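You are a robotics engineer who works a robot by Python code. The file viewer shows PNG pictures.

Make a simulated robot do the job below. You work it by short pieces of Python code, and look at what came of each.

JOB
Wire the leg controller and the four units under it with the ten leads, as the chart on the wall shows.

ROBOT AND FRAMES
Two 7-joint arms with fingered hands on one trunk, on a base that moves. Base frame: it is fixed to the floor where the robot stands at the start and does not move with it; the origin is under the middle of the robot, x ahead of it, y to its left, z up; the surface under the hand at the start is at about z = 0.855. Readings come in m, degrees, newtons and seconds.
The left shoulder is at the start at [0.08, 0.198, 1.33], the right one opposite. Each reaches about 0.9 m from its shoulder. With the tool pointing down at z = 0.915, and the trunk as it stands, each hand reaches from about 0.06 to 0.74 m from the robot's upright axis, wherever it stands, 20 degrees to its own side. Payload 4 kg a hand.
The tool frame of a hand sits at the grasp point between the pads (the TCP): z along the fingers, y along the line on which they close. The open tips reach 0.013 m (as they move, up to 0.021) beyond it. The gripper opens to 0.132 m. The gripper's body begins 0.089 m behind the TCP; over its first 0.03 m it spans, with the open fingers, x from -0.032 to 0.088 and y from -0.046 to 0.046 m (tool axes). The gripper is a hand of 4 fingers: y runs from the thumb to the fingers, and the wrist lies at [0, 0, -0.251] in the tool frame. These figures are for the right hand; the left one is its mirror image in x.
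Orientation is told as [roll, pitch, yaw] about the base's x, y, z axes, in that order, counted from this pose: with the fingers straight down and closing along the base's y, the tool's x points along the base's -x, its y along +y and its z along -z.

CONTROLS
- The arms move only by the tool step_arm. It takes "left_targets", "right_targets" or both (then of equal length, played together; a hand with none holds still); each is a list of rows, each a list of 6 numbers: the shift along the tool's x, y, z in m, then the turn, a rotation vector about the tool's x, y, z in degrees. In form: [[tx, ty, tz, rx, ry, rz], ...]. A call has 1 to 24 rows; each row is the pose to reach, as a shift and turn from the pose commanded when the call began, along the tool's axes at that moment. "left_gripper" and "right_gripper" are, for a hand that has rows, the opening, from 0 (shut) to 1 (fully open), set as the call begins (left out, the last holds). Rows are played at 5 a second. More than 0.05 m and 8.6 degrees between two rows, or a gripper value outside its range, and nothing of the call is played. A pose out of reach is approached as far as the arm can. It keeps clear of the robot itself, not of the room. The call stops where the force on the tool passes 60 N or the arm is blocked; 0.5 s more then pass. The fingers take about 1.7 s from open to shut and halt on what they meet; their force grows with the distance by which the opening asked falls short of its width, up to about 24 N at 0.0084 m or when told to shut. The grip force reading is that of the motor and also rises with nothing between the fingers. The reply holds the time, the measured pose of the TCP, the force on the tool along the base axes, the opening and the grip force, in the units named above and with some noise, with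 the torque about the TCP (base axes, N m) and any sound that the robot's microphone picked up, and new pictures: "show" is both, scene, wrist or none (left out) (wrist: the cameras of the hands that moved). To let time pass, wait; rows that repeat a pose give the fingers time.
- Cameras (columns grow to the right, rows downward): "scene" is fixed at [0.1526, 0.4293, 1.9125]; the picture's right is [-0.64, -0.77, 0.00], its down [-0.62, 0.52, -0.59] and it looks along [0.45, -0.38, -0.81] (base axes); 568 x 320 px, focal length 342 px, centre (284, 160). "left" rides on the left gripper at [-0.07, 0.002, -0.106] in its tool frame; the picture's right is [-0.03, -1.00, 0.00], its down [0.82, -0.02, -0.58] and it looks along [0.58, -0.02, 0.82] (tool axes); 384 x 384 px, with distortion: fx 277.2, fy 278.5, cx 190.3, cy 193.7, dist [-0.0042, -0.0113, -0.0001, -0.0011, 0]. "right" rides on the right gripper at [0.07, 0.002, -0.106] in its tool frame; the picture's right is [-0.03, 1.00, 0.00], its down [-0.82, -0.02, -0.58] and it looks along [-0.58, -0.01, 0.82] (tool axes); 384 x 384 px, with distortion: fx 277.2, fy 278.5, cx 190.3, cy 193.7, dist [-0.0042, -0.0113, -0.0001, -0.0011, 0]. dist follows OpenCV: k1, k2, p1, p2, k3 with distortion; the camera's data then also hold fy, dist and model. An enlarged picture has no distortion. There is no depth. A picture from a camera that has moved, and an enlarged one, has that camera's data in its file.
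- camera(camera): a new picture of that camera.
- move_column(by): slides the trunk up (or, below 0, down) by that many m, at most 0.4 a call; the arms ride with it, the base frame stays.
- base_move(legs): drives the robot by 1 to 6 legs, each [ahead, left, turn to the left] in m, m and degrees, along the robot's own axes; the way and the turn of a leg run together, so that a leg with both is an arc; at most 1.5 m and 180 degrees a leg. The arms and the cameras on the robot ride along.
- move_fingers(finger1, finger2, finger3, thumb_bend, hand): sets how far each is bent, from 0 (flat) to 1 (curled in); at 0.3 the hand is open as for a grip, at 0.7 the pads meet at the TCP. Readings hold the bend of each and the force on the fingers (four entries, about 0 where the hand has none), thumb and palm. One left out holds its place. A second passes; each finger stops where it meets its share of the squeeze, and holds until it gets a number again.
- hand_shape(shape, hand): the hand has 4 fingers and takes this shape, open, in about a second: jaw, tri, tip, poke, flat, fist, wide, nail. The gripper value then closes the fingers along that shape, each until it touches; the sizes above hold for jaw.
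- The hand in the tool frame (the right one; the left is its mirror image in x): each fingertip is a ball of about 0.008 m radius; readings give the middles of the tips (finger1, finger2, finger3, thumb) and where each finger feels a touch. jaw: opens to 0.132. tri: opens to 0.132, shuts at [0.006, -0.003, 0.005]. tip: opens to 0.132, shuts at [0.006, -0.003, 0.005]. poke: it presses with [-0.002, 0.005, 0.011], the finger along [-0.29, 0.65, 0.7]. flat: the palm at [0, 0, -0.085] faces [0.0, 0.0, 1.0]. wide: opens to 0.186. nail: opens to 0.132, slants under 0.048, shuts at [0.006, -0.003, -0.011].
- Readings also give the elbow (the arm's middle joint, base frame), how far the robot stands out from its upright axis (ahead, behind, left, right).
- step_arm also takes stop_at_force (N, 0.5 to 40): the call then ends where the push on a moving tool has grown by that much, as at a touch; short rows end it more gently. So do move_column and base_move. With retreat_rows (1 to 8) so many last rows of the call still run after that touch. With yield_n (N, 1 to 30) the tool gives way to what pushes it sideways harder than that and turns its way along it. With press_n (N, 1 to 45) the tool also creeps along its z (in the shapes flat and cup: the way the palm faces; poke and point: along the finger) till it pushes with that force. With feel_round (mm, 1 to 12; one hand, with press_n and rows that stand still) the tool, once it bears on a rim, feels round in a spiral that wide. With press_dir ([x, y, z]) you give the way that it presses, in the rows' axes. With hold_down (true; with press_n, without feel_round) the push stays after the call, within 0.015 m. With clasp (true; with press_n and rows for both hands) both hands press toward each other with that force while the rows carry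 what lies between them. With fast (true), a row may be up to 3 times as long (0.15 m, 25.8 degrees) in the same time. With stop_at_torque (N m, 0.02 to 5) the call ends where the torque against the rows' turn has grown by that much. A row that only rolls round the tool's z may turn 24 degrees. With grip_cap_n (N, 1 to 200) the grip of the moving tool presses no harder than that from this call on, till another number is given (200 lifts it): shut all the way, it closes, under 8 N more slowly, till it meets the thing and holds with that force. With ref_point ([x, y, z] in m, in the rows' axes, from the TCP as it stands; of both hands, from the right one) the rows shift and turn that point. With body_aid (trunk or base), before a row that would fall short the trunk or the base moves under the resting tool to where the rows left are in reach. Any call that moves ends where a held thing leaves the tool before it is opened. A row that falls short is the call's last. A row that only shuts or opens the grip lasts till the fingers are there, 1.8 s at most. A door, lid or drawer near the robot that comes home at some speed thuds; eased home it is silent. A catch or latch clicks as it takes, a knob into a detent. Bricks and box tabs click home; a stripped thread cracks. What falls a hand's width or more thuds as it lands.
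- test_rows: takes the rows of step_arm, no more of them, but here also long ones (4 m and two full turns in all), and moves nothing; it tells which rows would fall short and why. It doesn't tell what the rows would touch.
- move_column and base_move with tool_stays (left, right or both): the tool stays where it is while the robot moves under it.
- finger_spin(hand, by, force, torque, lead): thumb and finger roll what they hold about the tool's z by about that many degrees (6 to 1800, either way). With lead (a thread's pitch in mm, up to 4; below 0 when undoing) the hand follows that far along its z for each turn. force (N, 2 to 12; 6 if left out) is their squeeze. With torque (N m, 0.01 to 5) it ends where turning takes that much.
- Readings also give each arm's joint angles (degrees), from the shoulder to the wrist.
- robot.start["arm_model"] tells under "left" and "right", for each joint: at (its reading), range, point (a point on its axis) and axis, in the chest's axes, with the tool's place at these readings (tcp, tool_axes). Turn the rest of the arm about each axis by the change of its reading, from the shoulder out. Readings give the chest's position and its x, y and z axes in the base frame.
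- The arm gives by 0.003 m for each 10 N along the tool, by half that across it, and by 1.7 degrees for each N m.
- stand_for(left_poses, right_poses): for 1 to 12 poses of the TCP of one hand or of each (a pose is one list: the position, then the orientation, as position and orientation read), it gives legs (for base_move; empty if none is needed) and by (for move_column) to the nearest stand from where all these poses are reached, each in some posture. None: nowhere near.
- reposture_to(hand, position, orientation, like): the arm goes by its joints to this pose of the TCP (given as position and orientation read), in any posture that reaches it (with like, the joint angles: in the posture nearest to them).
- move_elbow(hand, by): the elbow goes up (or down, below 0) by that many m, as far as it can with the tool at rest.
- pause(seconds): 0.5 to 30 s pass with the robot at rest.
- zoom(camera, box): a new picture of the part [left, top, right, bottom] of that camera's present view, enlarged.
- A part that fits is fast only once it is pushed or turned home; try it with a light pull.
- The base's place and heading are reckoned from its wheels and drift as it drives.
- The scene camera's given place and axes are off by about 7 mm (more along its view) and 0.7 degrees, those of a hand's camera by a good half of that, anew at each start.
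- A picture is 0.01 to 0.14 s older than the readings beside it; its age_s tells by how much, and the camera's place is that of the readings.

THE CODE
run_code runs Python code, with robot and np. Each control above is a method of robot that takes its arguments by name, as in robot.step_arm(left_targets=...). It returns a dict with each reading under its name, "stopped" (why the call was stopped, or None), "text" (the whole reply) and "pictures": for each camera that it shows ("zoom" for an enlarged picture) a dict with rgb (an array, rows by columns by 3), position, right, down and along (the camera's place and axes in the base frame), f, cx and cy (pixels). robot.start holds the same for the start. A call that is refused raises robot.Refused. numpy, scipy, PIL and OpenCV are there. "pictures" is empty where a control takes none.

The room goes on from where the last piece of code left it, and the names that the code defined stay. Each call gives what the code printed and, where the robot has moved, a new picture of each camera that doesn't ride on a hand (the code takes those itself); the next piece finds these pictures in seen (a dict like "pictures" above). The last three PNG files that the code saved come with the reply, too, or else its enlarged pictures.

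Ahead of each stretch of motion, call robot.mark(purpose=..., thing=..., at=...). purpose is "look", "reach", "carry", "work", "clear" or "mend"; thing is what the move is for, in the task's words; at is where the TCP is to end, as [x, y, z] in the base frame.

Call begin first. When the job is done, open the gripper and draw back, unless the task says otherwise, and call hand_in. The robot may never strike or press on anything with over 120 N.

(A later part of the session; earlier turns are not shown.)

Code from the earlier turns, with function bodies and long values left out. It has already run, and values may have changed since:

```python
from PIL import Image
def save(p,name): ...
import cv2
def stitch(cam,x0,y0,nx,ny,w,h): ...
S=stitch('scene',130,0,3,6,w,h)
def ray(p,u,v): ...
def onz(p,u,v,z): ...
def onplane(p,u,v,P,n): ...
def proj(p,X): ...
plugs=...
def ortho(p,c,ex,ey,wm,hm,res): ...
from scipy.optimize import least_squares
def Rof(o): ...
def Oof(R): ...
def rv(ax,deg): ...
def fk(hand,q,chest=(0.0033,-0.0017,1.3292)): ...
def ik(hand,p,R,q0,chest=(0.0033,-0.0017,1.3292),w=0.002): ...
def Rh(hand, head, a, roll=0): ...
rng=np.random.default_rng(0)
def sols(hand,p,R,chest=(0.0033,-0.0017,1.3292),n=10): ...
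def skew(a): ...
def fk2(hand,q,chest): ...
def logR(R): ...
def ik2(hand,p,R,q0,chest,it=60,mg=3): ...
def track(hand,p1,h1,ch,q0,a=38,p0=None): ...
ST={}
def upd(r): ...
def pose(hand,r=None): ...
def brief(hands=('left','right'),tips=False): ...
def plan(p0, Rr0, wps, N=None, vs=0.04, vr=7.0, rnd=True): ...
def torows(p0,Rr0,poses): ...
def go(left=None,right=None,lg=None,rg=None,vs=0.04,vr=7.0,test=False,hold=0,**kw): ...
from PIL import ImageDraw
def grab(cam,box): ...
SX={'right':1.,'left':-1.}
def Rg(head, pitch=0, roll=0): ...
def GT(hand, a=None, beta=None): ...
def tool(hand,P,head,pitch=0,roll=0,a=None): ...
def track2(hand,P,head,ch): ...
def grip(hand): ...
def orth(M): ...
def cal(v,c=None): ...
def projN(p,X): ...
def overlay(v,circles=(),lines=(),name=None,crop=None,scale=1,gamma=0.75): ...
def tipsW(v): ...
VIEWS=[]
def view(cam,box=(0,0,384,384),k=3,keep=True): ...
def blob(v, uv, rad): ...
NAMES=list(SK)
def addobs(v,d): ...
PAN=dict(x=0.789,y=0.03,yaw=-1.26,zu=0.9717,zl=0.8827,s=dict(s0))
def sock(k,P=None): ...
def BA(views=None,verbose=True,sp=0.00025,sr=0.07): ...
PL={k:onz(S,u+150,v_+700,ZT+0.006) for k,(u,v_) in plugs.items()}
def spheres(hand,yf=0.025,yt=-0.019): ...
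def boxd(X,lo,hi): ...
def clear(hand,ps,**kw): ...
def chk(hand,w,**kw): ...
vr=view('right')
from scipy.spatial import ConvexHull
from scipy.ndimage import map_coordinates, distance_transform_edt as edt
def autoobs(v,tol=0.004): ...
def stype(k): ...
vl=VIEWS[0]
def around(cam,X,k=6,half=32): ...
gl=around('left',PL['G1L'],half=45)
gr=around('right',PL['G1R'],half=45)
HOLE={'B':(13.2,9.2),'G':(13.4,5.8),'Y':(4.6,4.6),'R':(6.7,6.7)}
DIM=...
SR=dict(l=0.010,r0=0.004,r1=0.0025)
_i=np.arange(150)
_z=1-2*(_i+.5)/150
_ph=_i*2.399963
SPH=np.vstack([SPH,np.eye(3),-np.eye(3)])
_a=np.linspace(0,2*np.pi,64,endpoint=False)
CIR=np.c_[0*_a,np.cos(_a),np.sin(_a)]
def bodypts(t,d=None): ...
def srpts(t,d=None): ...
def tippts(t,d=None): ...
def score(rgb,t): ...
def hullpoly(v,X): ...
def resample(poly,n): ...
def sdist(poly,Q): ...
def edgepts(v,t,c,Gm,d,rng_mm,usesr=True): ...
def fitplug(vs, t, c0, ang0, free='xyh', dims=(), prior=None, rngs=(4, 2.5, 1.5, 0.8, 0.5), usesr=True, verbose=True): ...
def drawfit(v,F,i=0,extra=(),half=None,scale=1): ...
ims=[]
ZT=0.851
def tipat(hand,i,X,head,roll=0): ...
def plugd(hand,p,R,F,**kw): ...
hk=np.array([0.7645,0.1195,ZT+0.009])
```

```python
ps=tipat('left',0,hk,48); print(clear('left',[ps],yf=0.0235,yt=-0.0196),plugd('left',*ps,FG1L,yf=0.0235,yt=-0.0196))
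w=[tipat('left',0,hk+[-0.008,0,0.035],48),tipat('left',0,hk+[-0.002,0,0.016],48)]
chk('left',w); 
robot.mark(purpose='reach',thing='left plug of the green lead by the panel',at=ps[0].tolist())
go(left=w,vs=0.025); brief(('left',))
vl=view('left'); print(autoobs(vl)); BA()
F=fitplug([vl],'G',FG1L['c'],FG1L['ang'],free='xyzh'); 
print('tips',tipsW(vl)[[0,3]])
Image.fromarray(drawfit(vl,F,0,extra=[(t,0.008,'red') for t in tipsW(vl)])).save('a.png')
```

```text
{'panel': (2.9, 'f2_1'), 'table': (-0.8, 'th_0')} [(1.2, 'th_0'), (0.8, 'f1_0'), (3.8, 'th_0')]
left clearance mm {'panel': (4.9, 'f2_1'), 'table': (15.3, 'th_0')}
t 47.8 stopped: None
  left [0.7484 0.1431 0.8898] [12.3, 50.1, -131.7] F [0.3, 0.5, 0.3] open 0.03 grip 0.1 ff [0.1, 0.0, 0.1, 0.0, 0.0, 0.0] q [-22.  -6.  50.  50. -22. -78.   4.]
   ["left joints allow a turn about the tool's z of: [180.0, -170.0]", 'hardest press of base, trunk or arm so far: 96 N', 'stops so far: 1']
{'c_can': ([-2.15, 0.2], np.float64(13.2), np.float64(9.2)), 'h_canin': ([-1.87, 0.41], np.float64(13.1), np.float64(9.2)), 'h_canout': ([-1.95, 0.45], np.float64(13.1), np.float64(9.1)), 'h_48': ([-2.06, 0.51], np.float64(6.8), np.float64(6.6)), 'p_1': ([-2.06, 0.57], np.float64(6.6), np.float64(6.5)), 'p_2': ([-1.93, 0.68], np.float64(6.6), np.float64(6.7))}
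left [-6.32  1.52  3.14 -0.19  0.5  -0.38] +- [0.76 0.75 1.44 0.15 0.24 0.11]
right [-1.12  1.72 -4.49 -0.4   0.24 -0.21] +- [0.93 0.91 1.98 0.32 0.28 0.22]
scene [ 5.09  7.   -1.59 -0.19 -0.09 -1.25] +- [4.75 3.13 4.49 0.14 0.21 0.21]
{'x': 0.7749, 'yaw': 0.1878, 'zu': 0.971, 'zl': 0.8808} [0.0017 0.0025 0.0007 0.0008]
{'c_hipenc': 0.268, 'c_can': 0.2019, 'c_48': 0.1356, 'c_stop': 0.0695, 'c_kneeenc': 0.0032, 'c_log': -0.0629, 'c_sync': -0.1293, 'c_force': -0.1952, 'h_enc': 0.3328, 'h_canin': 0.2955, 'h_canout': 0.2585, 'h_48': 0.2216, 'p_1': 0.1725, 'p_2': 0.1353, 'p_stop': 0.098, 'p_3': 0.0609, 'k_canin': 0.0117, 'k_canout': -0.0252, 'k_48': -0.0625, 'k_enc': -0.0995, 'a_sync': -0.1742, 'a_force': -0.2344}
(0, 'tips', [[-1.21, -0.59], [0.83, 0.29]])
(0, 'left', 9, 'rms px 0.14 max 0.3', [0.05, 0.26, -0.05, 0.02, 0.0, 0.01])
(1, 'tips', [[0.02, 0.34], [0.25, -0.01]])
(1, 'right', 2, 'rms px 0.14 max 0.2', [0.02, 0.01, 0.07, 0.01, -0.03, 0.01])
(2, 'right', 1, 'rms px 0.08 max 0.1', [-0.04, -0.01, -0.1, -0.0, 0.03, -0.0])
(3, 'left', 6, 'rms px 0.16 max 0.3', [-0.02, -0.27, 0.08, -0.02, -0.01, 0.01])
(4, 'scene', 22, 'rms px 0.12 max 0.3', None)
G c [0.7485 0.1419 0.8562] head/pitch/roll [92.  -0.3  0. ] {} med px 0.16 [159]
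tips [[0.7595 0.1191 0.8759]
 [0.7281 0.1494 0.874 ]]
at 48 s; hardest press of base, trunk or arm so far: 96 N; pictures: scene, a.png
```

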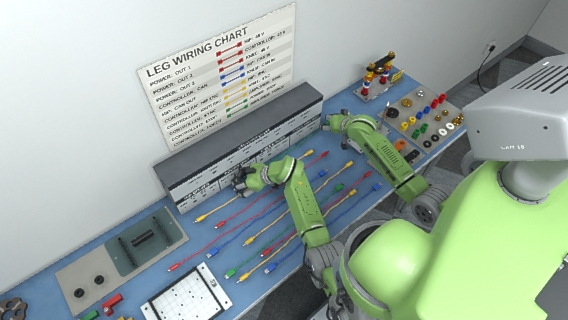

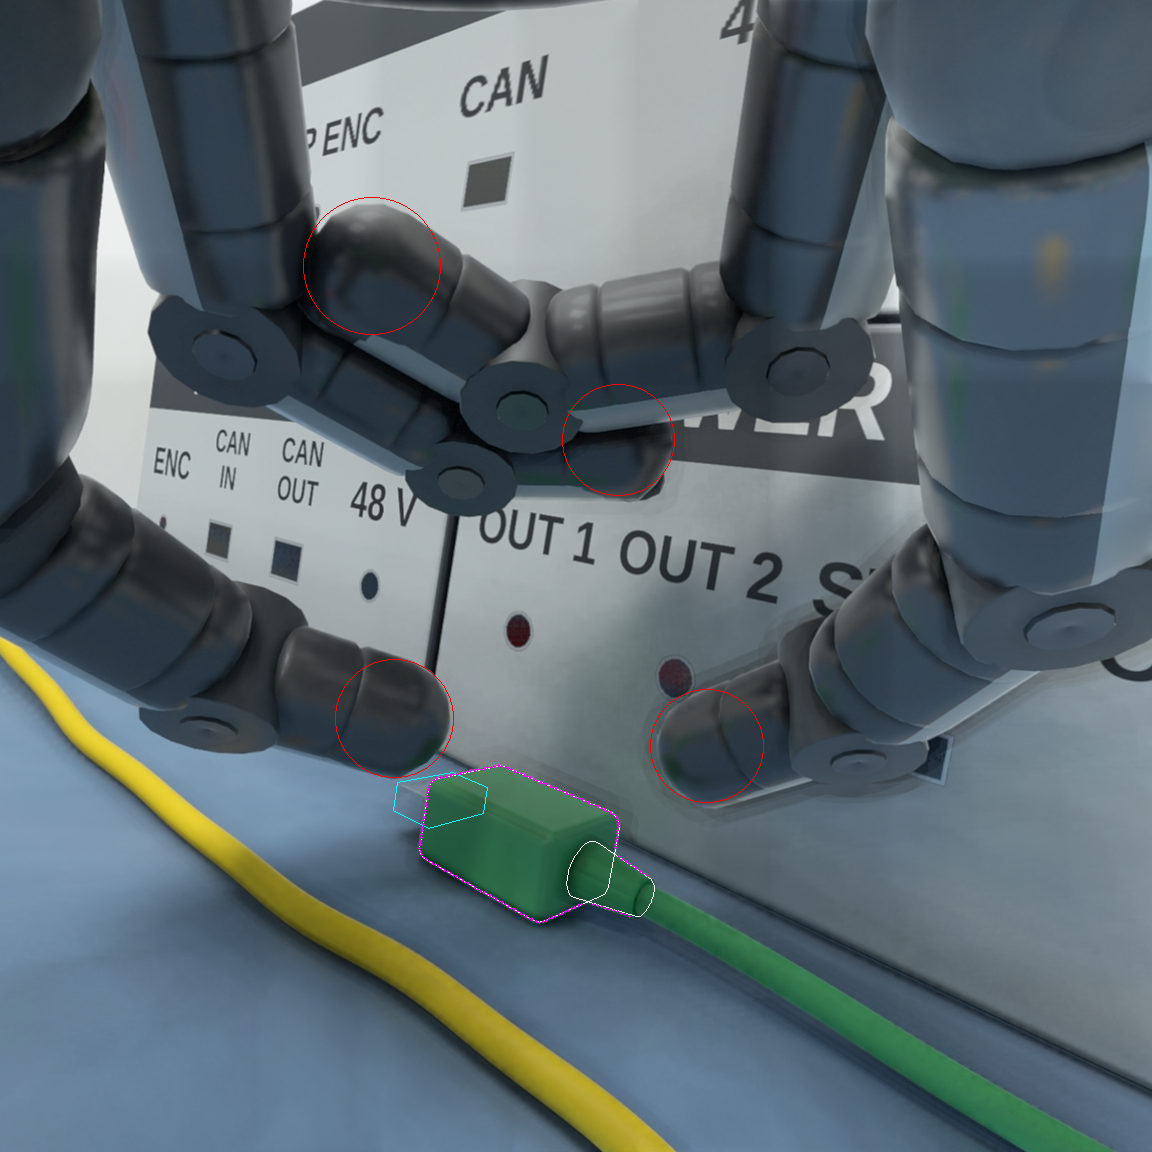

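```python
def shift(hand,d,n=None,step=0.004,hold=0,**kw):
    p,R=pose(hand); d=np.array(d,float); n=n or max(1,int(np.ceil(np.linalg.norm(d)/step)))
    rows=[[float(x) for x in np.r_[R.T@d*(i+1)/n,0,0,0]] for i in range(n)]; rows+=[rows[-1]]*hold
    return upd(robot.step_arm(**{hand+'_targets':rows},**kw))
def tipsnow(hand):
    p,R=pose(hand); return p+np.array(ST[hand+'_fingertips'])@R.T
t=tipsnow('left')
d=np.array([0.762,0.1198,0])-t[0]; d[2]=0
p,R=pose('left'); rows=[np.r_[R.T@(d*min(1,(i+1)/2)+[0,0,-z]),0,0,0].tolist() for i,z in enumerate([0.004,0.008,0.011,0.013,0.0145,0.016,0.0175,0.019,0.020])]
upd(robot.step_arm(left_targets=rows,stop_at_force=3)); brief(('left',)); print(tipsnow('left')[[0,3]])
v=view('left',(100,60,300,220),k=3,keep=False); F=fitplug([v],'G',F['c'],F['ang'],free='xyzh')
Image.fromarray(drawfit(v,F,0,extra=[(t,0.008,'red') for t in tipsW(v)])).save('a.png')
```

```text
t 50.1 stopped: stopped in row 9 (left hand): the force on the tool changed by as much as was asked; the commanded pose now lies on the row's line, as far along as the tool got
  left [0.7523 0.1436 0.8731] [12.2, 49.9, -131.8] F [-0.1, -0.8, -0.1] open 0.0299 grip 0.1 ff [0.0, 0.1, 0.0, 0.1, 0.0, 0.0] q [-21.  -4.  48.  48. -23. -75.   5.]
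   ["left joints allow a turn about the tool's z of: [180.0, -170.0]", 'hardest press of base, trunk or arm so far: 96 N', 'stops so far: 1', "stopped in row 9 (left hand): the force on the tool changed by as much as was asked; the commanded pose now lies on the row's line, as far along as the tool got"]
[[0.7632 0.1179 0.8593]
 [0.7299 0.1492 0.8575]]
G c [0.7501 0.1408 0.8568] head/pitch/roll [91.5 -0.3  0. ] {} med px 0.17 [132]
at 50 s; hardest press of base, trunk or arm so far: 96 N; pictures: scene, a.png
```

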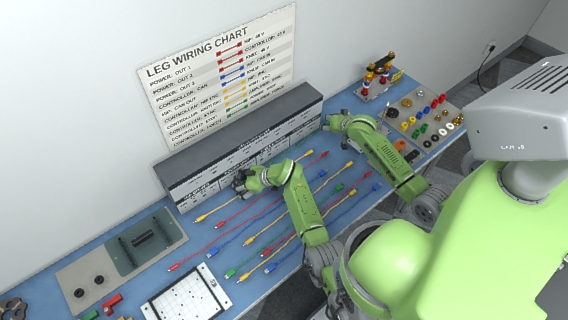

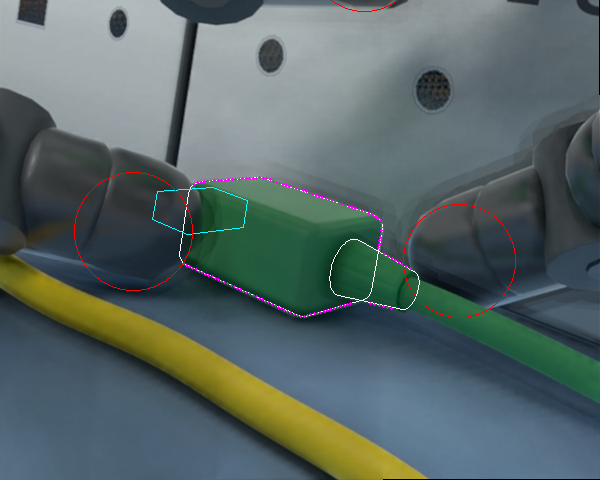

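```python
ZT=0.850
robot.mark(purpose='work',thing='left plug of the green lead: turn it away from the panel',at=(pose('left')[0]+[-0.017,0.004,0.001]).tolist())
shift('left',[-0.017,0.004,0.0012],n=4); brief(('left',)); print(tipsnow('left')[[0,3]])
v=view('left',(100,60,300,220),k=3,keep=False); F=fitplug([v],'G',[0.747,0.141,0.8567],[62,0,0],free='xyzh',rngs=(6,4,2.5,1.5,0.8,0.5))
Image.fromarray(drawfit(v,F,0,extra=[(t,0.008,'red') for t in tipsW(v)],scale=1.5)).save('a.png')
```

```text
t 51.4 stopped: None
  left [0.7355 0.1473 0.8745] [12.4, 49.9, -131.6] F [0.6, -1.3, 1.8] open 0.0303 grip 0.2 ff [0.4, 0.0, 0.1, 0.1, 0.1, 0.0] q [-22.  -9.  50.  52. -23. -76.   5.]
   ["left joints allow a turn about the tool's z of: [180.0, -170.0]", 'hardest press of base, trunk or arm so far: 96 N', 'stops so far: 1']
[[0.7466 0.1217 0.8605]
 [0.7144 0.1525 0.8587]]
G c [0.7382 0.1436 0.8545] head/pitch/roll [90.7  0.   0. ] {} med px 0.15 [151]
at 51 s; hardest press of base, trunk or arm so far: 96 N; pictures: scene, a.png
```

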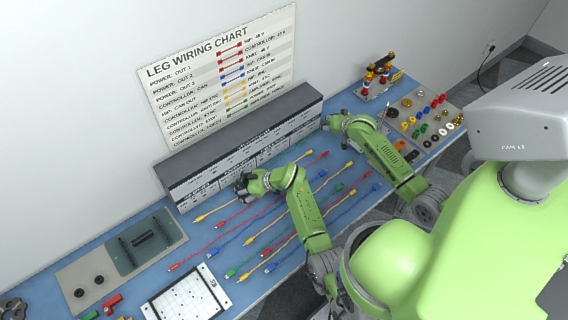

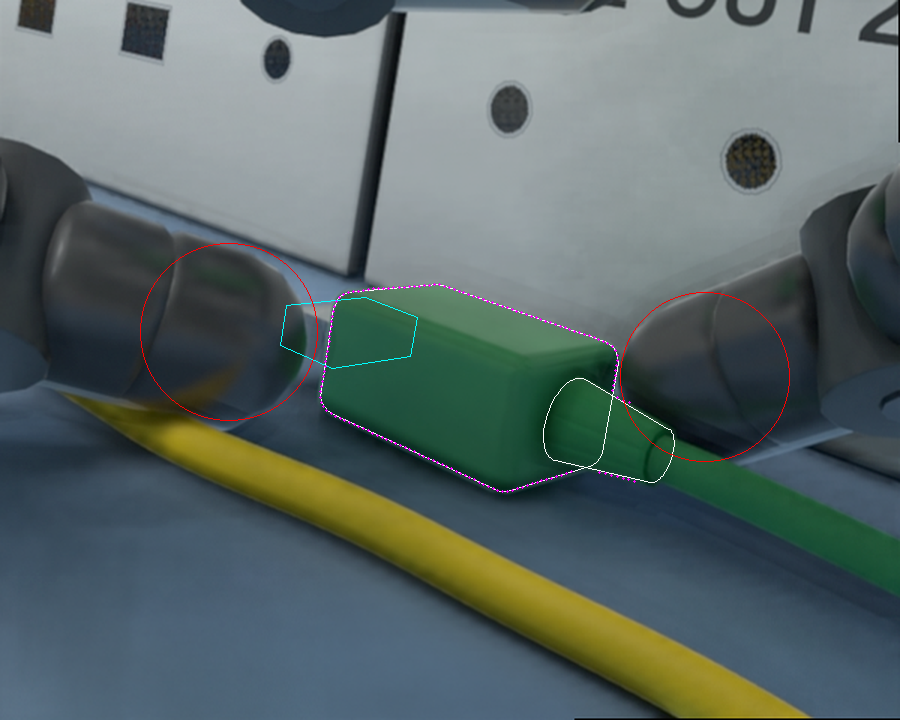

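```python
for w_ in VIEWS+[v]:
    p,R=w_['tcp']; print(w_['cam'],w_['t'],(R.T@(w_['C0']-p)*1000).round(2),(R.T@w_['M0'])[:,2].round(4))
v=view('left'); print(autoobs(v)); print(v['C0'])
F=fitplug([v],'G',F['c'],F['ang'],free='xyzh')
```

```text
left 44.5 [ -69.97    1.36 -107.29] [ 0.5785 -0.0159  0.8155]
right 44.5 [  70.56    0.23 -106.02] [-0.5764 -0.0161  0.817 ]
right 46.4 [  69.63    1.21 -104.34] [-0.5779 -0.0182  0.8159]
left 47.8 [ -69.35    1.67 -105.75] [ 0.5783 -0.0153  0.8157]
left 51.4 [ -70.9     0.37 -106.63] [ 0.5784 -0.0128  0.8157]
{'c_hipenc': ([-0.36, 1.66], np.float64(4.9), np.float64(4.6)), 'c_can': ([-0.35, 1.5], np.float64(13.2), np.float64(9.2)), 'h_enc': ([-0.47, 1.85], np.float64(4.6), np.float64(4.5)), 'h_canin': ([-0.74, 1.77], np.float64(13.2), np.float64(9.1)), 'h_canout': ([-0.7, 1.74], np.float64(13.2), np.float64(9.1)), 'h_48': ([-0.57, 1.69], np.float64(6.8), np.float64(6.6)), 'p_1': ([-0.47, 1.66], np.float64(6.8), np.float64(6.7)), 'p_2': ([-0.37, 1.6], np.float64(6.7), np.float64(6.6))}
[0.6354 0.0685 0.8874]
G c [0.7382 0.1435 0.8545] head/pitch/roll [90.6  0.   0. ] {} med px 0.12 [151]
at 51 s; hardest press of base, trunk or arm so far: 96 N; pictures: 221_zoom.png, 222_zoom.png, 223_zoom.png
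```

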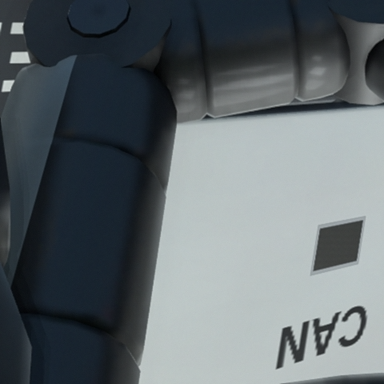

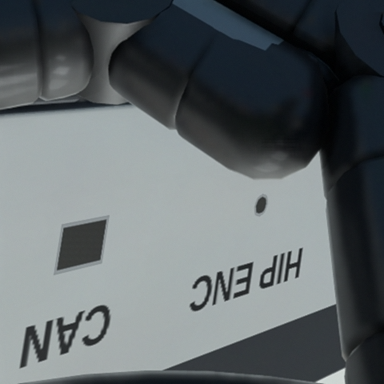

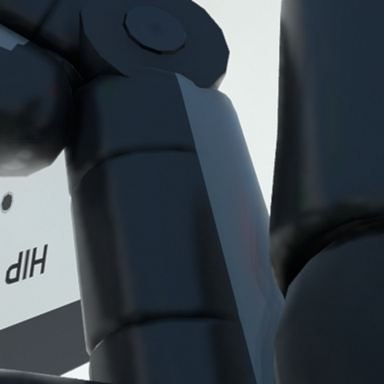

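```python
p_old=pose('left')[0]
upd(robot.pause(seconds=0.5)); brief()
for h in('left','right'):
    t=grab(h,[0,0,384,384]); p,R=pose(h); print(h,t['position'],(R.T@(t['position']-p)*1000).round(2),R.T@t['along'])
print(pose('left')[0]-p_old)
v2=view('left'); print(autoobs(v2))
F=fitplug([v2],'G',F['c'],F['ang'],free='xyzh')
Image.fromarray(drawfit(v2,F,0,half=250)).save('a.png')
```

```text
t 51.9 stopped: None
  left [0.7353 0.1474 0.8742] [12.3, 49.9, -131.7] F [0.0, -0.6, 1.4] open 0.0274 grip 0.0 ff [0.2, 0.0, 0.0, 0.1, 0.1, 0.1] q [-22.  -9.  50.  52. -23. -76.   5.]
  right [ 0.7219 -0.2835  0.9382] [11.6, -50.1, -34.5] F [-0.9, -0.1, 0.9] open 0.0258 grip 0.1 ff [0.0, 0.0, 0.1, 0.1, 0.0, 0.0] q [  3. -26.  61.  69.   2. -65. -43.]
   ['hardest press of base, trunk or arm so far: 96 N', 'stops so far: 1']
left [0.6352 0.0686 0.8871] [ -70.92    0.4  -106.61] [ 0.578  -0.014   0.8159]
right [ 0.6091 -0.2301  0.9505] [  69.6     1.12 -104.32] [-0.578  -0.018   0.8158]
[-0.0002  0.0001 -0.0003]
{'c_hipenc': ([-0.15, 1.79], np.float64(4.9), np.float64(4.7)), 'c_can': ([-0.24, 1.63], np.float64(13.2), np.float64(9.2)), 'h_enc': ([-0.21, 1.86], np.float64(4.6), np.float64(4.4)), 'h_canin': ([-0.54, 1.82], np.float64(13.1), np.float64(9.1)), 'h_canout': ([-0.53, 1.76], np.float64(13.2), np.float64(9.1)), 'h_48': ([-0.45, 1.72], np.float64(6.8), np.float64(6.6)), 'p_1': ([-0.41, 1.68], np.float64(6.9), np.float64(6.7)), 'p_2': ([-0.34, 1.63], np.float64(6.7), np.float64(6.6))}
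G c [0.7339 0.1449 0.8545] head/pitch/roll [92.7  0.   0. ] {} med px 0.11 [136]
at 52 s; hardest press of base, trunk or arm so far: 96 N; pictures: scene, a.png
```

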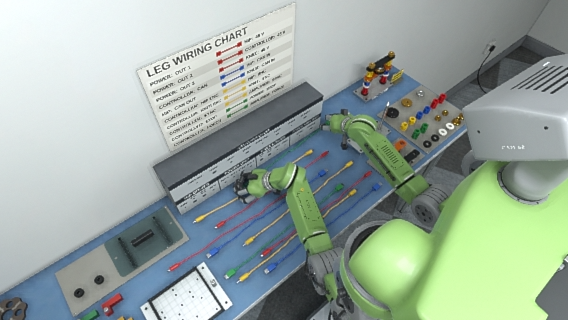

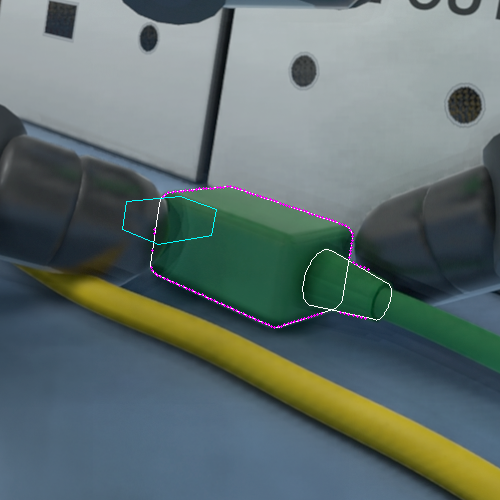

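```python
print(ST['left_fingertips'],ST['left_bend'],tipsnow('left')[[0,3]])
NOM={'left':(np.array([-0.07,0.002,-0.106]),orth(VIEWS[0]['tcp'][1].T@VIEWS[0]['M0'])),'right':(np.array([0.07,0.002,-0.106]),orth(VIEWS[1]['tcp'][1].T@VIEWS[1]['M0']))}
def usetcp(v,flag=True):
    v.setdefault('Cp',v['C0']); v.setdefault('Mp',v['M0'])
    if flag: p,R=v['tcp']; v['C0']=p+R@NOM[v['cam']][0]; v['M0']=R@NOM[v['cam']][1]
    else: v['C0'],v['M0']=v['Cp'],v['Mp']
    return v
VIEWS=[w_ for w_ in VIEWS if w_ is not v]
for flag in(False,True):
    for w_ in VIEWS: usetcp(w_,flag)
    print('--- tcp based',flag); BA(sp=0.0005,sr=0.1,verbose=9)
```

```text
[[-0.0181, 0.0228, 0.0045], [0.0183, -0.0198, -0.0459], [0.0185, 0.0099, -0.018], [-0.0176, -0.0187, -0.002]] [0.61, 1.0, 0.84, 0.59] [[0.7447 0.123  0.8607]
 [0.7148 0.1525 0.8594]]
--- tcp based False
left [-6.24  1.43  4.3  -0.14  0.38 -0.33] +- [0.77 0.75 1.68 0.15 0.26 0.12]
right [-0.88  1.94 -4.51 -0.28  0.13 -0.2 ] +- [0.96 1.01 2.05 0.36 0.31 0.24]
scene [ 4.6   5.88 -4.35 -0.25 -0.11 -1.14] +- [4.92 3.14 5.14 0.14 0.22 0.23]
{'x': 0.7761, 'yaw': 0.045, 'zu': 0.9704, 'zl': 0.88} [0.0019 0.0027 0.0008 0.0009]
{'c_hipenc': 0.2689, 'c_can': 0.2027, 'c_48': 0.1363, 'c_stop': 0.07, 'c_kneeenc': 0.0035, 'c_log': -0.0628, 'c_sync': -0.1292, 'c_force': -0.1953, 'h_enc': 0.3341, 'h_canin': 0.2968, 'h_canout': 0.2597, 'h_48': 0.2227, 'p_1': 0.1734, 'p_2': 0.136, 'p_stop': 0.0987, 'p_3': 0.0616, 'k_canin': 0.0122, 'k_canout': -0.0248, 'k_48': -0.0622, 'k_enc': -0.0992, 'a_sync': -0.1741, 'a_force': -0.2344}
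(0, 'tips', [[-0.79, -0.63], [0.81, 0.28]])
(0, 'left', 9, 'rms px 0.11 max 0.3', [-0.03, 0.67, -0.27, 0.0, 0.03, 0.0])
(1, 'tips', [[0.01, 0.4], [0.25, 0.06]])
(1, 'right', 2, 'rms px 0.10 max 0.1', [0.07, 0.01, 0.24, 0.01, -0.05, 0.01])
(2, 'right', 1, 'rms px 0.08 max 0.1', [-0.16, 0.01, -0.41, 0.0, 0.06, 0.0])
(3, 'left', 6, 'rms px 0.10 max 0.2', [-0.02, -0.37, -0.23, -0.05, 0.04, 0.01])
(4, 'left', 8, 'rms px 0.10 max 0.2', [0.17, -0.23, 0.82, 0.05, -0.09, 0.01])
(5, 'scene', 22, 'rms px 0.11 max 0.3', None)
--- tcp based True
left [-5.37  2.07  3.38 -0.12  0.21 -0.29] +- [0.76 0.75 1.65 0.15 0.25 0.12]
right [-2.68  2.17 -4.69 -0.02  0.21 -0.07] +- [0.96 0.98 2.03 0.34 0.31 0.23]
scene [ 3.68  6.7   0.61 -0.24 -0.03 -0.99] +- [4.89 3.13 5.03 0.14 0.22 0.22]
{'x': 0.7748, 'yaw': -0.128, 'zu': 0.9705, 'zl': 0.8806} [0.0018 0.0026 0.0007 0.0009]
{'c_hipenc': 0.2673, 'c_can': 0.2014, 'c_48': 0.1353, 'c_stop': 0.0692, 'c_kneeenc': 0.0031, 'c_log': -0.0628, 'c_sync': -0.129, 'c_force': -0.1948, 'h_enc': 0.3322, 'h_canin': 0.2951, 'h_canout': 0.2581, 'h_48': 0.2212, 'p_1': 0.1722, 'p_2': 0.135, 'p_stop': 0.0979, 'p_3': 0.061, 'k_canin': 0.0119, 'k_canout': -0.025, 'k_48': -0.0622, 'k_enc': -0.0991, 'a_sync': -0.1736, 'a_force': -0.2336}
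(0, 'tips', [[-0.66, -0.49], [0.91, 0.47]])
(0, 'left', 9, 'rms px 0.12 max 0.3', [-0.24, 0.4, -0.07, -0.01, 0.01, 0.03])
(1, 'tips', [[-0.18, 0.25], [0.07, -0.04]])
(1, 'right', 2, 'rms px 0.08 max 0.1', [-0.02, 0.05, 0.08, 0.0, -0.01, 0.02])
(2, 'right', 1, 'rms px 0.03 max 0.0', [-0.05, 0.01, -0.13, 0.0, 0.02, 0.0])
(3, 'left', 6, 'rms px 0.15 max 0.3', [0.84, -0.21, -0.05, -0.08, 0.03, -0.03])
(4, 'left', 8, 'rms px 0.08 max 0.2', [-0.34, -0.23, 0.19, 0.08, -0.05, 0.0])
(5, 'scene', 22, 'rms px 0.09 max 0.2', None)
at 52 s; hardest press of base, trunk or arm so far: 96 N; pictures: none, as the robot has not moved
```

```python
_view=view
def view(cam,box=(0,0,384,384),k=3,keep=True):
    return cal(usetcp(_view(cam,box,k,keep)))
def topmap(v,c,wm=0.12,hm=0.10,res=0.0002,z=0.002,marks=()):
    o=ortho(dict(v,cx=v['cx']-0.5,cy=v['cy']-0.5),[c[0],c[1],ZT+z],[0,-1,0],[-1,0,0],wm,hm,res); im=Image.fromarray((255*(o/255.)**0.75).astype(np.uint8)); d=ImageDraw.Draw(im)
    f=lambda x,y:((c[1]-y)/res+im.width/2,(c[0]-x)/res+im.height/2)
    g=0.01 if wm<0.2 else 0.05
    for x in np.arange(np.ceil((c[0]-hm/2)/g)*g,c[0]+hm/2,g): d.line([(0,f(x,0)[1]),(14,f(x,0)[1])],fill='white'); d.text((16,f(x,0)[1]-5),'%.2f'%x,fill='white')
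    for y in np.arange(np.ceil((c[1]-wm/2)/g)*g,c[1]+wm/2,g): d.line([(f(0,y)[0],0),(f(0,y)[0],10)],fill='white'); d.text((f(0,y)[0]-10,12),'%.2f'%y,fill='white')
    for X,r_,col in marks: a,b=f(X[0],X[1]); d.ellipse([a-r_/res,b-r_/res,a+r_/res,b+r_/res],outline=col)
    return np.array(im)
cal(v2); F=fitplug([v2],'G',F['c'],F['ang'],free='xyzh')
Image.fromarray(topmap(v2,[0.72,0.13],marks=[(t,0.008,'red') for t in tipsnow('left')[[0,3]]]+[(F['c'],0.002,'white')])).save('a.png')
for dx in(0,-0.004,-0.008):
  for hd in(75,80,85,90):
    P=F['c']+F['G']@[-0.007,0,0]+[dx,0,0]; P[2]=ZT+0.0085
    print(dx,hd,clear('left',[tool('left',P,hd)],yf=0.0228,yt=-0.0187))
```

```text
G c [0.7355 0.1451 0.8554] head/pitch/roll [92.6  0.   0. ] {} med px 0.12 [137]
0 75 {'panel': (1.8, 'f1_1'), 'table': (-0.6, 'th_0')}
0 80 {'panel': (-1.9, 'f1_1'), 'table': (-0.6, 'th_0')}
0 85 {'panel': (-5.4, 'f1_1'), 'table': (-0.6, 'th_0')}
0 90 {'panel': (-8.6, 'f1_1'), 'table': (-0.6, 'th_0')}
-0.004 75 {'panel': (5.8, 'f1_1'), 'table': (-0.6, 'th_0')}
-0.004 80 {'panel': (2.1, 'f1_1'), 'table': (-0.6, 'th_0')}
-0.004 85 {'panel': (-1.4, 'f1_1'), 'table': (-0.6, 'th_0')}
-0.004 90 {'panel': (-4.6, 'f1_1'), 'table': (-0.6, 'th_0')}
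-0.008 75 {'panel': (9.8, 'f1_1'), 'table': (-0.6, 'th_0')}
-0.008 80 {'panel': (6.1, 'f1_1'), 'table': (-0.6, 'th_0')}
-0.008 85 {'panel': (2.6, 'f1_1'), 'table': (-0.6, 'th_0')}
-0.008 90 {'panel': (-0.6, 'f1_1'), 'table': (-0.6, 'th_0')}
at 52 s; hardest press of base, trunk or arm so far: 96 N; pictures: a.png
```

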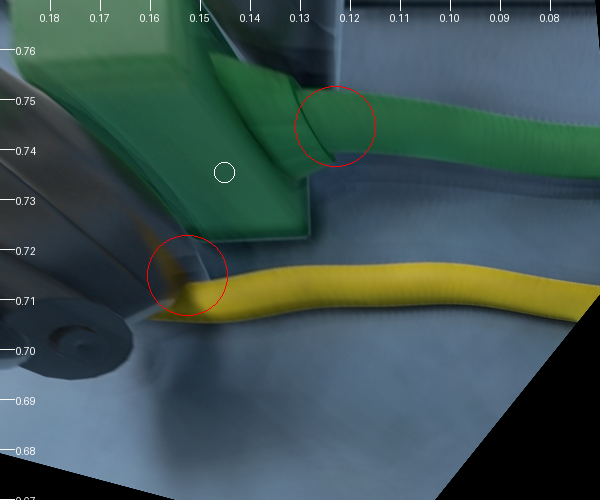

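```python
z1=0.8602
w=[tipat('left',0,[0.7335,0.123,z1],50),tipat('left',0,[0.7435,0.125,z1],66),tipat('left',0,[0.7435,0.1385,z1],88)]
chk('left',w,yf=0.0228,yt=-0.0187); go(left=w,test=True)
robot.mark(purpose='work',thing='left plug of the green lead: draw it out and square up',at=w[-1][0].tolist())
go(left=w[:1],vs=0.004,vr=5)
go(left=w[1:],vs=0.005,vr=5,hold=1); brief(('left',),tips=True); print(tipsnow('left')[[0,3]])
v=view('left',(100,60,300,220),k=3,keep=False); F=fitplug([v],'G',[0.725,0.146,0.856],[92,0,0],free='xyzh',rngs=(6,4,2.5,1.5,0.8,0.5))
Image.fromarray(drawfit(v,F,0,extra=[(t,0.008,'red') for t in tipsW(v)],scale=1.5)).save('a.png')
```

```text
left clearance mm {'panel': (3.8, 'f1_1'), 'table': (0.2, 'th_0')}
6 rows: every row is in reach
left fingertips at the last pose, as now bent (base frame): [[0.743, 0.138, 0.862], [0.691, 0.133, 0.914], [0.726, 0.147, 0.902], [0.701, 0.142, 0.86]]
t 55.5 stopped: None
  left [0.7207 0.1507 0.8741] [11.8, 50.2, -92.1] F [0.1, -1.0, 0.7] open 0.0298 grip 0.0 ff [0.2, 0.0, 0.0, 0.0, 0.1, 0.0] q [ -26.   27.   31.   23.  -15. -111.   58.]
    tips [[-0.0188, 0.0253, 0.0058], [0.0183, -0.0198, -0.0459], [0.0185, 0.0099, -0.018], [-0.018, -0.0188, -0.0025]] [0.6, 1.0, 0.84, 0.57]
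   ["left joints allow a turn about the tool's z of: [230.0, -110.0]", 'hardest press of base, trunk or arm so far: 96 N', 'stops so far: 1']
[[0.7462 0.1381 0.8593]
 [0.7014 0.141  0.8594]]
G c [0.725  0.1459 0.8562] head/pitch/roll [94.7  0.   0. ] {} med px 0.14 [110]
at 56 s; hardest press of base, trunk or arm so far: 96 N; pictures: scene, a.png
```

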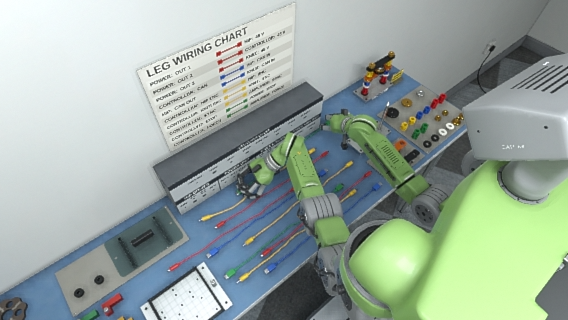

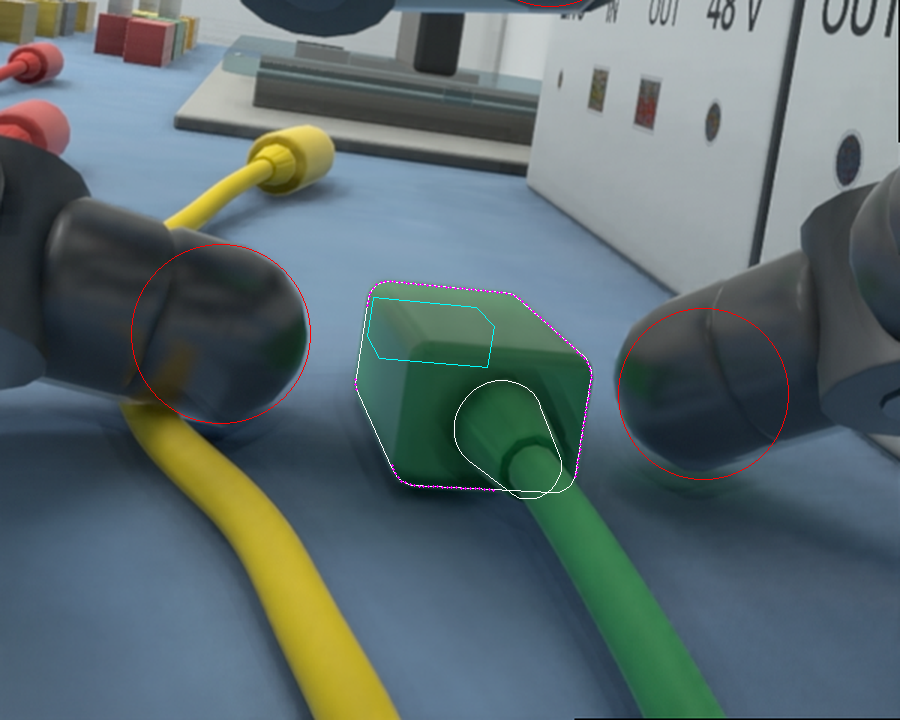

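```python
def inplug(hand,F):
    return ((tipsnow(hand)[[0,3]]-F['c'])@F['G']*1000).round(1)
P=F['c']+F['G']@[-0.0075,0.0025,0]; P[2]=ZT+0.0088
w=[tool('left',P,95)]; chk('left',w,yf=0.0253,yt=-0.0188)
robot.mark(purpose='reach',thing='left plug of the first green lead',at=w[-1][0].tolist())
go(left=w,vr=4,hold=1); print(inplug('left',F))
upd(robot.move_fingers(finger1=0.69,thumb_bend=0.71,hand='left')); brief(('left',),tips=True); print(ST['text'])
v=view('left',(100,60,300,220),k=3,keep=False); F=fitplug([v],'G',F['c'],F['ang'],free='xyzhpr')
print(inplug('left',F),grip('left'))
Image.fromarray(drawfit(v,F,0,extra=[(t,0.008,'red') for t in tipsW(v)],scale=1.5)).save('a.png')
```

```text
left clearance mm {'panel': (0.2, 'f1_1'), 'table': (-0.4, 'th_0')}
[[ -7.4 -18.7   2.1]
 [ -8.3  28.1   3. ]]
t 58.1 stopped: None
  left [0.7167 0.1482 0.8751] [12.7, 50.2, -84.5] F [-3.0, -0.3, 7.5] open 0.0144 grip 9.5 ff [13.3, 0.0, 0.0, 0.1, 6.0, 0.0] q [ -26.   38.   22.   16.  -12. -114.   67.]
    tips [[-0.0178, 0.028, 0.0087], [0.0183, -0.0198, -0.0459], [0.0185, 0.0099, -0.018], [-0.018, 0.0019, -0.0025]] [0.57, 1.0, 0.84, 0.75]
   ['hardest press of base, trunk or arm so far: 96 N', 'stops so far: 1']
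clock: 58.1
left_position: [0.7167, 0.1482, 0.8751]
left_orientation: [12.7, 50.2, -84.5]
left_contact_force: [-3.0, -0.3, 7.5]
left_mean force: [-1.99, -0.62, 6.68]
left_ft_torque: [-0.03, -0.16, -0.03]
left_opening: 0.0144
left_finger_force: 9.5
left_shape: fingers
left_bend: [0.57, 1.0, 0.84, 0.75]
left_finger forces: [13.3, 0.0, 0.0, 0.1, 6.0, 0.0]
left_fingertips: [[-0.0178, 0.028, 0.0087], [0.0183, -0.0198, -0.0459], [0.0185, 0.0099, -0.018], [-0.018, 0.0019, -0.0025]]
left_touch: [[-0.0219, 0.0276, 0.0128], -, -, [-0.0174, 0.0061, 0.0051]]
left_joint angles: [-25.7, 38.0, 22.1, 16.5, -11.8, -113.5, 67.4]
left_elbow: [0.4178, 0.0821, 1.1415]
right_position: [0.7221, -0.2856, 0.9384]
right_orientation: [11.7, -50.0, -34.6]
right_contact_force: [-0.2, -0.7, -0.4]
right_mean force: [0.03, -0.16, -0.1]
right_ft_torque: [0.01, -0.01, 0.02]
right_opening: 0.0258
right_finger_force: 0.1
right_shape: fingers
right_bend: [0.6, 1.0, 0.84, 0.61]
right_finger forces: [0.0, 0.0, 0.0, 0.1, 0.0, 0.0]
right_fingertips: [[0.0182, 0.0253, 0.0049], [-0.0177, -0.018, -0.0447], [-0.0181, 0.0103, -0.0185], [0.0186, -0.0157, -0.0022]]
right_joint angles: [3.2, -25.6, 60.9, 69.2, 2.2, -64.9, -43.4]
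right_elbow: [0.2328, -0.2018, 1.0551]
trunk travel left (down, up): [-0.733, 0.107]
robot x, y, heading: [0.0979, 0.0002, 0.0]
stands out: [0.674, 0.275, 0.287, 0.329]
chest position: [0.099, -0.002, 1.3228]
chest axes: [[1.0, 0.0002, -0.0011], [-0.0002, 1.0, 0.0011], [0.0011, -0.0011, 1.0]]
hardest press of base, trunk or arm so far: 96 N
stops so far: 1
G c [0.732  0.1441 0.858 ] head/pitch/roll [105.7  -0.4   7.7] {} med px 0.17 [83]
[[ -6.5 -13.1   3.7]
 [ -5.7  15.3   3.1]] (array([0.722 , 0.138 , 0.8606]), np.float64(94.96377106585999), np.float64(0.20209676181198447), np.float64(-0.44807299738329276))
at 58 s; hardest press of base, trunk or arm so far: 96 N; pictures: scene, a.png
```

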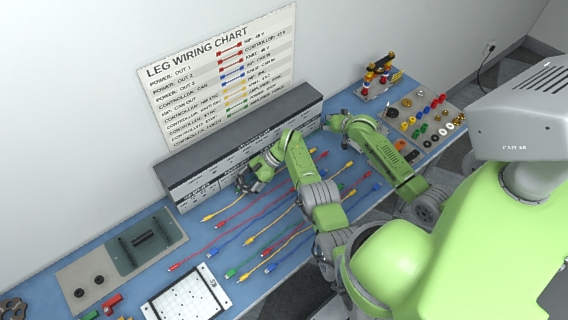

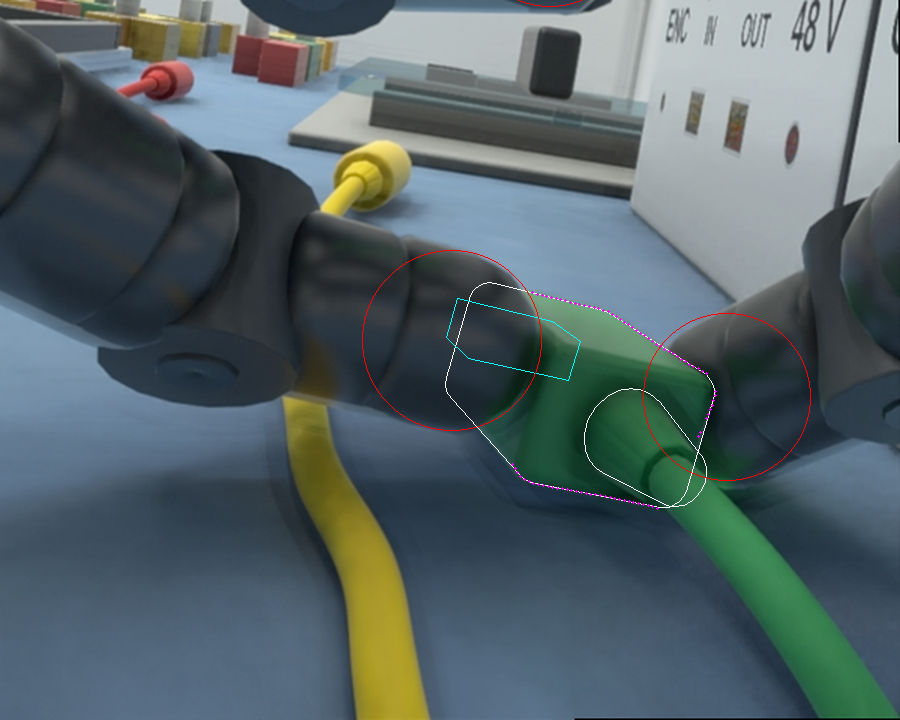

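```python
def look(hand,F,free='xyzhpr',rngs=(4,2.5,1.5,0.8,0.5),name='a.png',scale=1.5,**kw):
    v=view(hand,(100,60,300,220),k=3,keep=False); F=fitplug([v],F['t'],F['c'],F['ang'],free=free,rngs=rngs,**kw)
    print('tips in plug',inplug(hand,F).tolist(),'grip',np.round(grip(hand)[0],4),np.round(grip(hand)[1:],1))
    Image.fromarray(drawfit(v,F,0,extra=[(t,0.008,'red') for t in tipsW(v)],scale=scale)).save(name); return F
robot.mark(purpose='mend',thing='left plug of the first green lead, gripped askew',at=(pose('left')[0]+[-0.002,0,0.003]).tolist())
shift('left',[-0.002,0,0.003],n=2,hold=3); brief(('left',),tips=True); print(ST['left_touch'])
F=look('left',F)
```

```text
t 60.3 stopped: None
  left [0.7133 0.1496 0.877 ] [12.3, 50.1, -84.9] F [-0.8, -0.4, 1.7] open 0.0156 grip 6.8 ff [7.7, 0.0, 0.0, 0.0, 6.0, 0.0] q [ -26.   36.   24.   17.  -11. -114.   67.]
    tips [[-0.0178, 0.028, 0.0102], [0.0183, -0.0198, -0.0459], [0.0185, 0.0099, -0.018], [-0.0175, 0.0031, -0.008]] [0.57, 1.0, 0.84, 0.75]
   ["left joints allow a turn about the tool's z of: [240.0, -100.0]", 'hardest press of base, trunk or arm so far: 96 N', 'stops so far: 1']
[[-0.019, 0.0247, 0.0074], None, None, [-0.019, 0.0078, -0.0001]]
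G c [0.7283 0.146  0.8599] head/pitch/roll [108.7   0.5  10.6] {} med px 0.25 [89]
tips in plug [[-6.8, -13.3, 3.5], [-9.2, 17.4, 6.1]] grip [0.7186 0.1393 0.8625] [94.9  0.1 -0.2]
at 60 s; hardest press of base, trunk or arm so far: 96 N; pictures: scene, a.png
```

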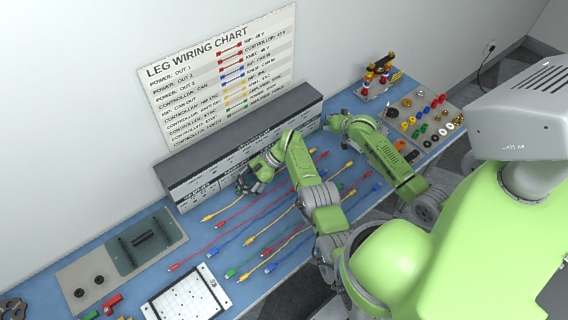

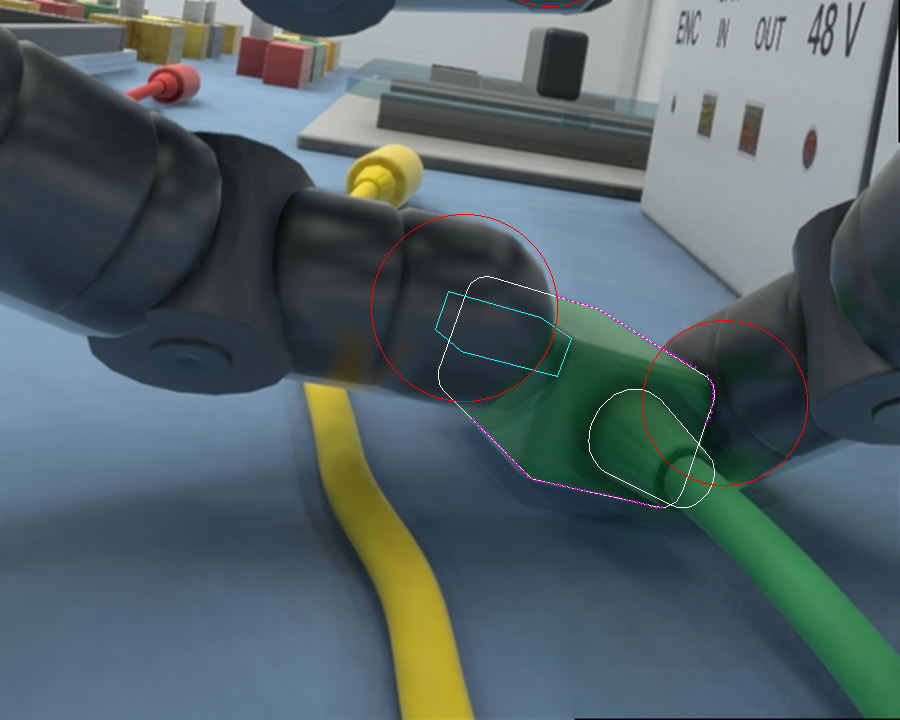

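```python
robot.mark(purpose='mend',thing='left plug of the first green lead, gripped askew',at=(pose('left')[0]+[-0.018,0,-0.002]).tolist())
upd(robot.move_fingers(finger1=0.58,thumb_bend=0.57,hand='left')); brief(('left',),tips=True)
F=look('left',dict(F,c=np.array([0.728,0.146,0.8565]),ang=[95,0,0]),free='xyzh')
print(tipsnow('left')[[0,3]])
```

```text
t 61.5 stopped: None
  left [0.7156 0.1486 0.8747] [12.1, 50.0, -85.0] F [2.3, 0.4, 1.6] open 0.0353 grip 0.1 ff [0.0, 0.0, 0.0, 0.1, 0.0, 0.1] q [ -26.   36.   24.   17.  -11. -114.   67.]
    tips [[-0.0179, 0.0293, 0.0049], [0.0183, -0.0198, -0.0459], [0.0185, 0.0099, -0.018], [-0.0183, -0.0197, -0.0022]] [0.57, 1.0, 0.84, 0.58]
   ['hardest press of base, trunk or arm so far: 96 N', 'stops so far: 1']
G c [0.7288 0.148  0.8553] head/pitch/roll [93.6  0.   0. ] {} med px 0.13 [109]
tips in plug [[-10.4, -16.8, 6.6], [-9.3, 32.6, 4.1]] grip [0.7208 0.1383 0.8602] [94.9  0.  -0.1]
[[0.7463 0.1387 0.8619]
 [0.6968 0.1367 0.8594]]
at 62 s; hardest press of base, trunk or arm so far: 96 N; pictures: scene, a.png
```

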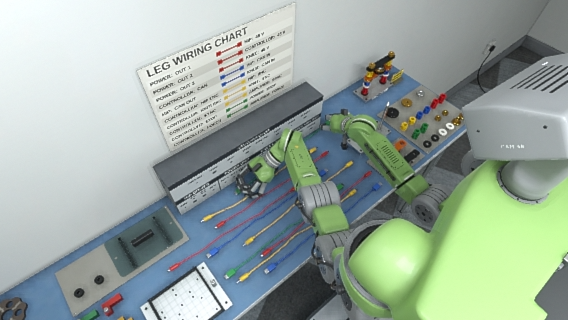

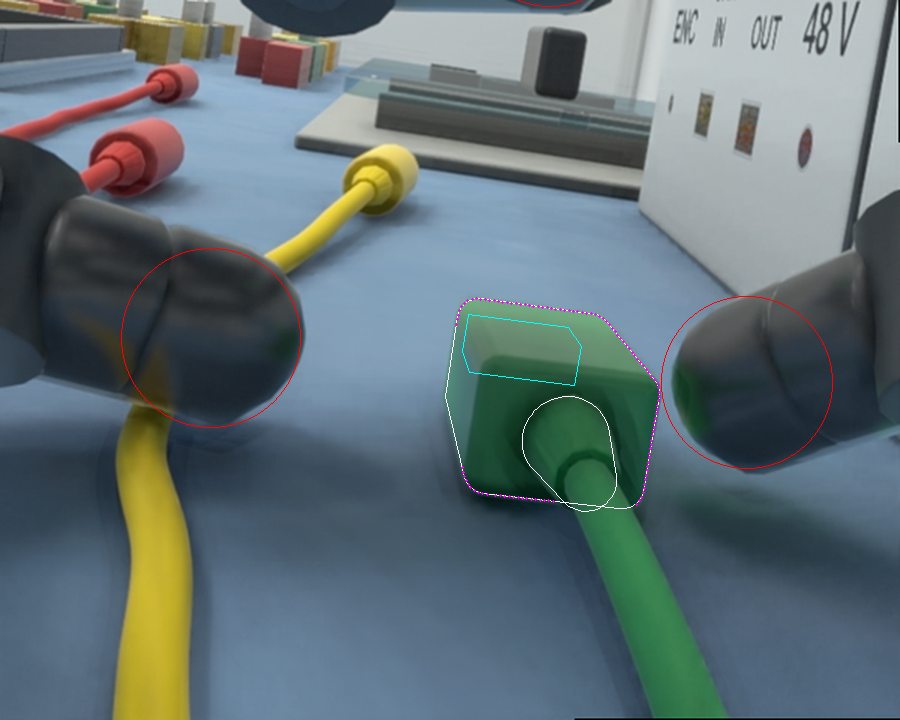

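```python
shift('left',[-0.0175,0.002,-0.0005],n=4)
BETA=0.; PC={h:np.array([0.018*SX[h],0.0,0.005]) for h in SX}
P=np.array([0.7115,0.140,ZT+0.014]); w=[tool('left',P,94)]
print(clear('left',w,yf=0.021,yt=-0.021)); go(left=w,test=True)
go(left=w,lg=0.21,vr=3,hold=6); brief(('left',),tips=True); print(ST['left_shape'])
F=look('left',dict(F,c=np.array([0.712,0.149,0.8565]),ang=[95,0,0]),free='xyzh',rngs=(6,4,2.5,1.5,0.8,0.5))
v=view('left',keep=False,k=2); overlay(v,[(t,0.008,'red') for t in tipsW(v)],name='b.png')
```

```text
{'panel': (-8.3, 'wrist'), 'table': (6.0, 'f1_0')}
2 rows: left hand would fall short: row 2 (row 2: the arm is stretched; short by 0.004 m and 3.0 degrees; the last pose is in reach with the trunk moved by -0.05 m; with body_aid the robot looks for a place from which the rows are in reach)
left fingertips at the last pose, as now bent (base frame): [[0.742, 0.142, 0.864], [0.693, 0.123, 0.924], [0.721, 0.146, 0.906], [0.693, 0.133, 0.868]]
t 64.2 stopped: None
  left [0.7081 0.1489 0.8795] [2.5, 50.0, -85.8] F [0.3, -0.1, 0.7] open 0.0313 grip 18.9 ff [8.9, 0.0, 0.1, 0.0, 8.7, 0.1] q [ -24.   57.   -1.   17.   -4. -120.   72.]
    tips [[-0.0183, -0.0092, -0.0081], [0.018, 0.0051, 0.0008], [0.0185, -0.0053, 0.0007], [-0.0184, -0.0364, 0.0052]] [0.8, 0.72, 0.72, 0.53]
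   ['left hand out of reach, approached as far as the arm can: row 4 (row 4: the arm is stretched; short by 0.004 m and 3.0 degrees)', "left joints allow a turn about the tool's z of: [240.0, -100.0]", 'hardest press of base, trunk or arm so far: 96 N', 'stops so far: 1']
tip
Traceback (most recent call last):
  File "code40", line 3, in look
    v=view(hand,(100,60,300,220),k=3,keep=False); F=fitplug([v],F['t'],F['c'],F['ang'],free=free,rngs=rngs,**kw)
                                                    ~~~~~~~^^^^^^^^^^^^^^^^^^^^^^^^^^^^^^^^^^^^^^^^^^^^^^^^^^^^^
  File "code29", line 81, in fitplug
    s=least_squares(lambda dp:res(p0+dp),0*p0,loss='cauchy',f_scale=max(1.0,rg_*1.5),jac=lambda dp:np.array([(res(p0+dp+0.02*e)-res(p0+dp-0.02*e))/0.04 for e in np.eye(len(p0))]).T,max_nfev=15)
  File "code29", line 81, in <lambda>
    s=least_squares(lambda dp:res(p0+dp),0*p0,loss='cauchy',f_scale=max(1.0,rg_*1.5),jac=lambda dp:np.array([(res(p0+dp+0.02*e)-res(p0+dp-0.02*e))/0.04 for e in np.eye(len(p0))]).T,max_nfev=15)
                              ~~~^^^^^^^
  File "code29", line 79, in res
    return np.concatenate(o)
           ~~~~~~~~~~~~~~^^^
ValueError: need at least one array to concatenate
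at 64 s; hardest press of base, trunk or arm so far: 96 N; pictures: scene, 275_zoom.png, 276_zoom.png, 277_zoom.png
```

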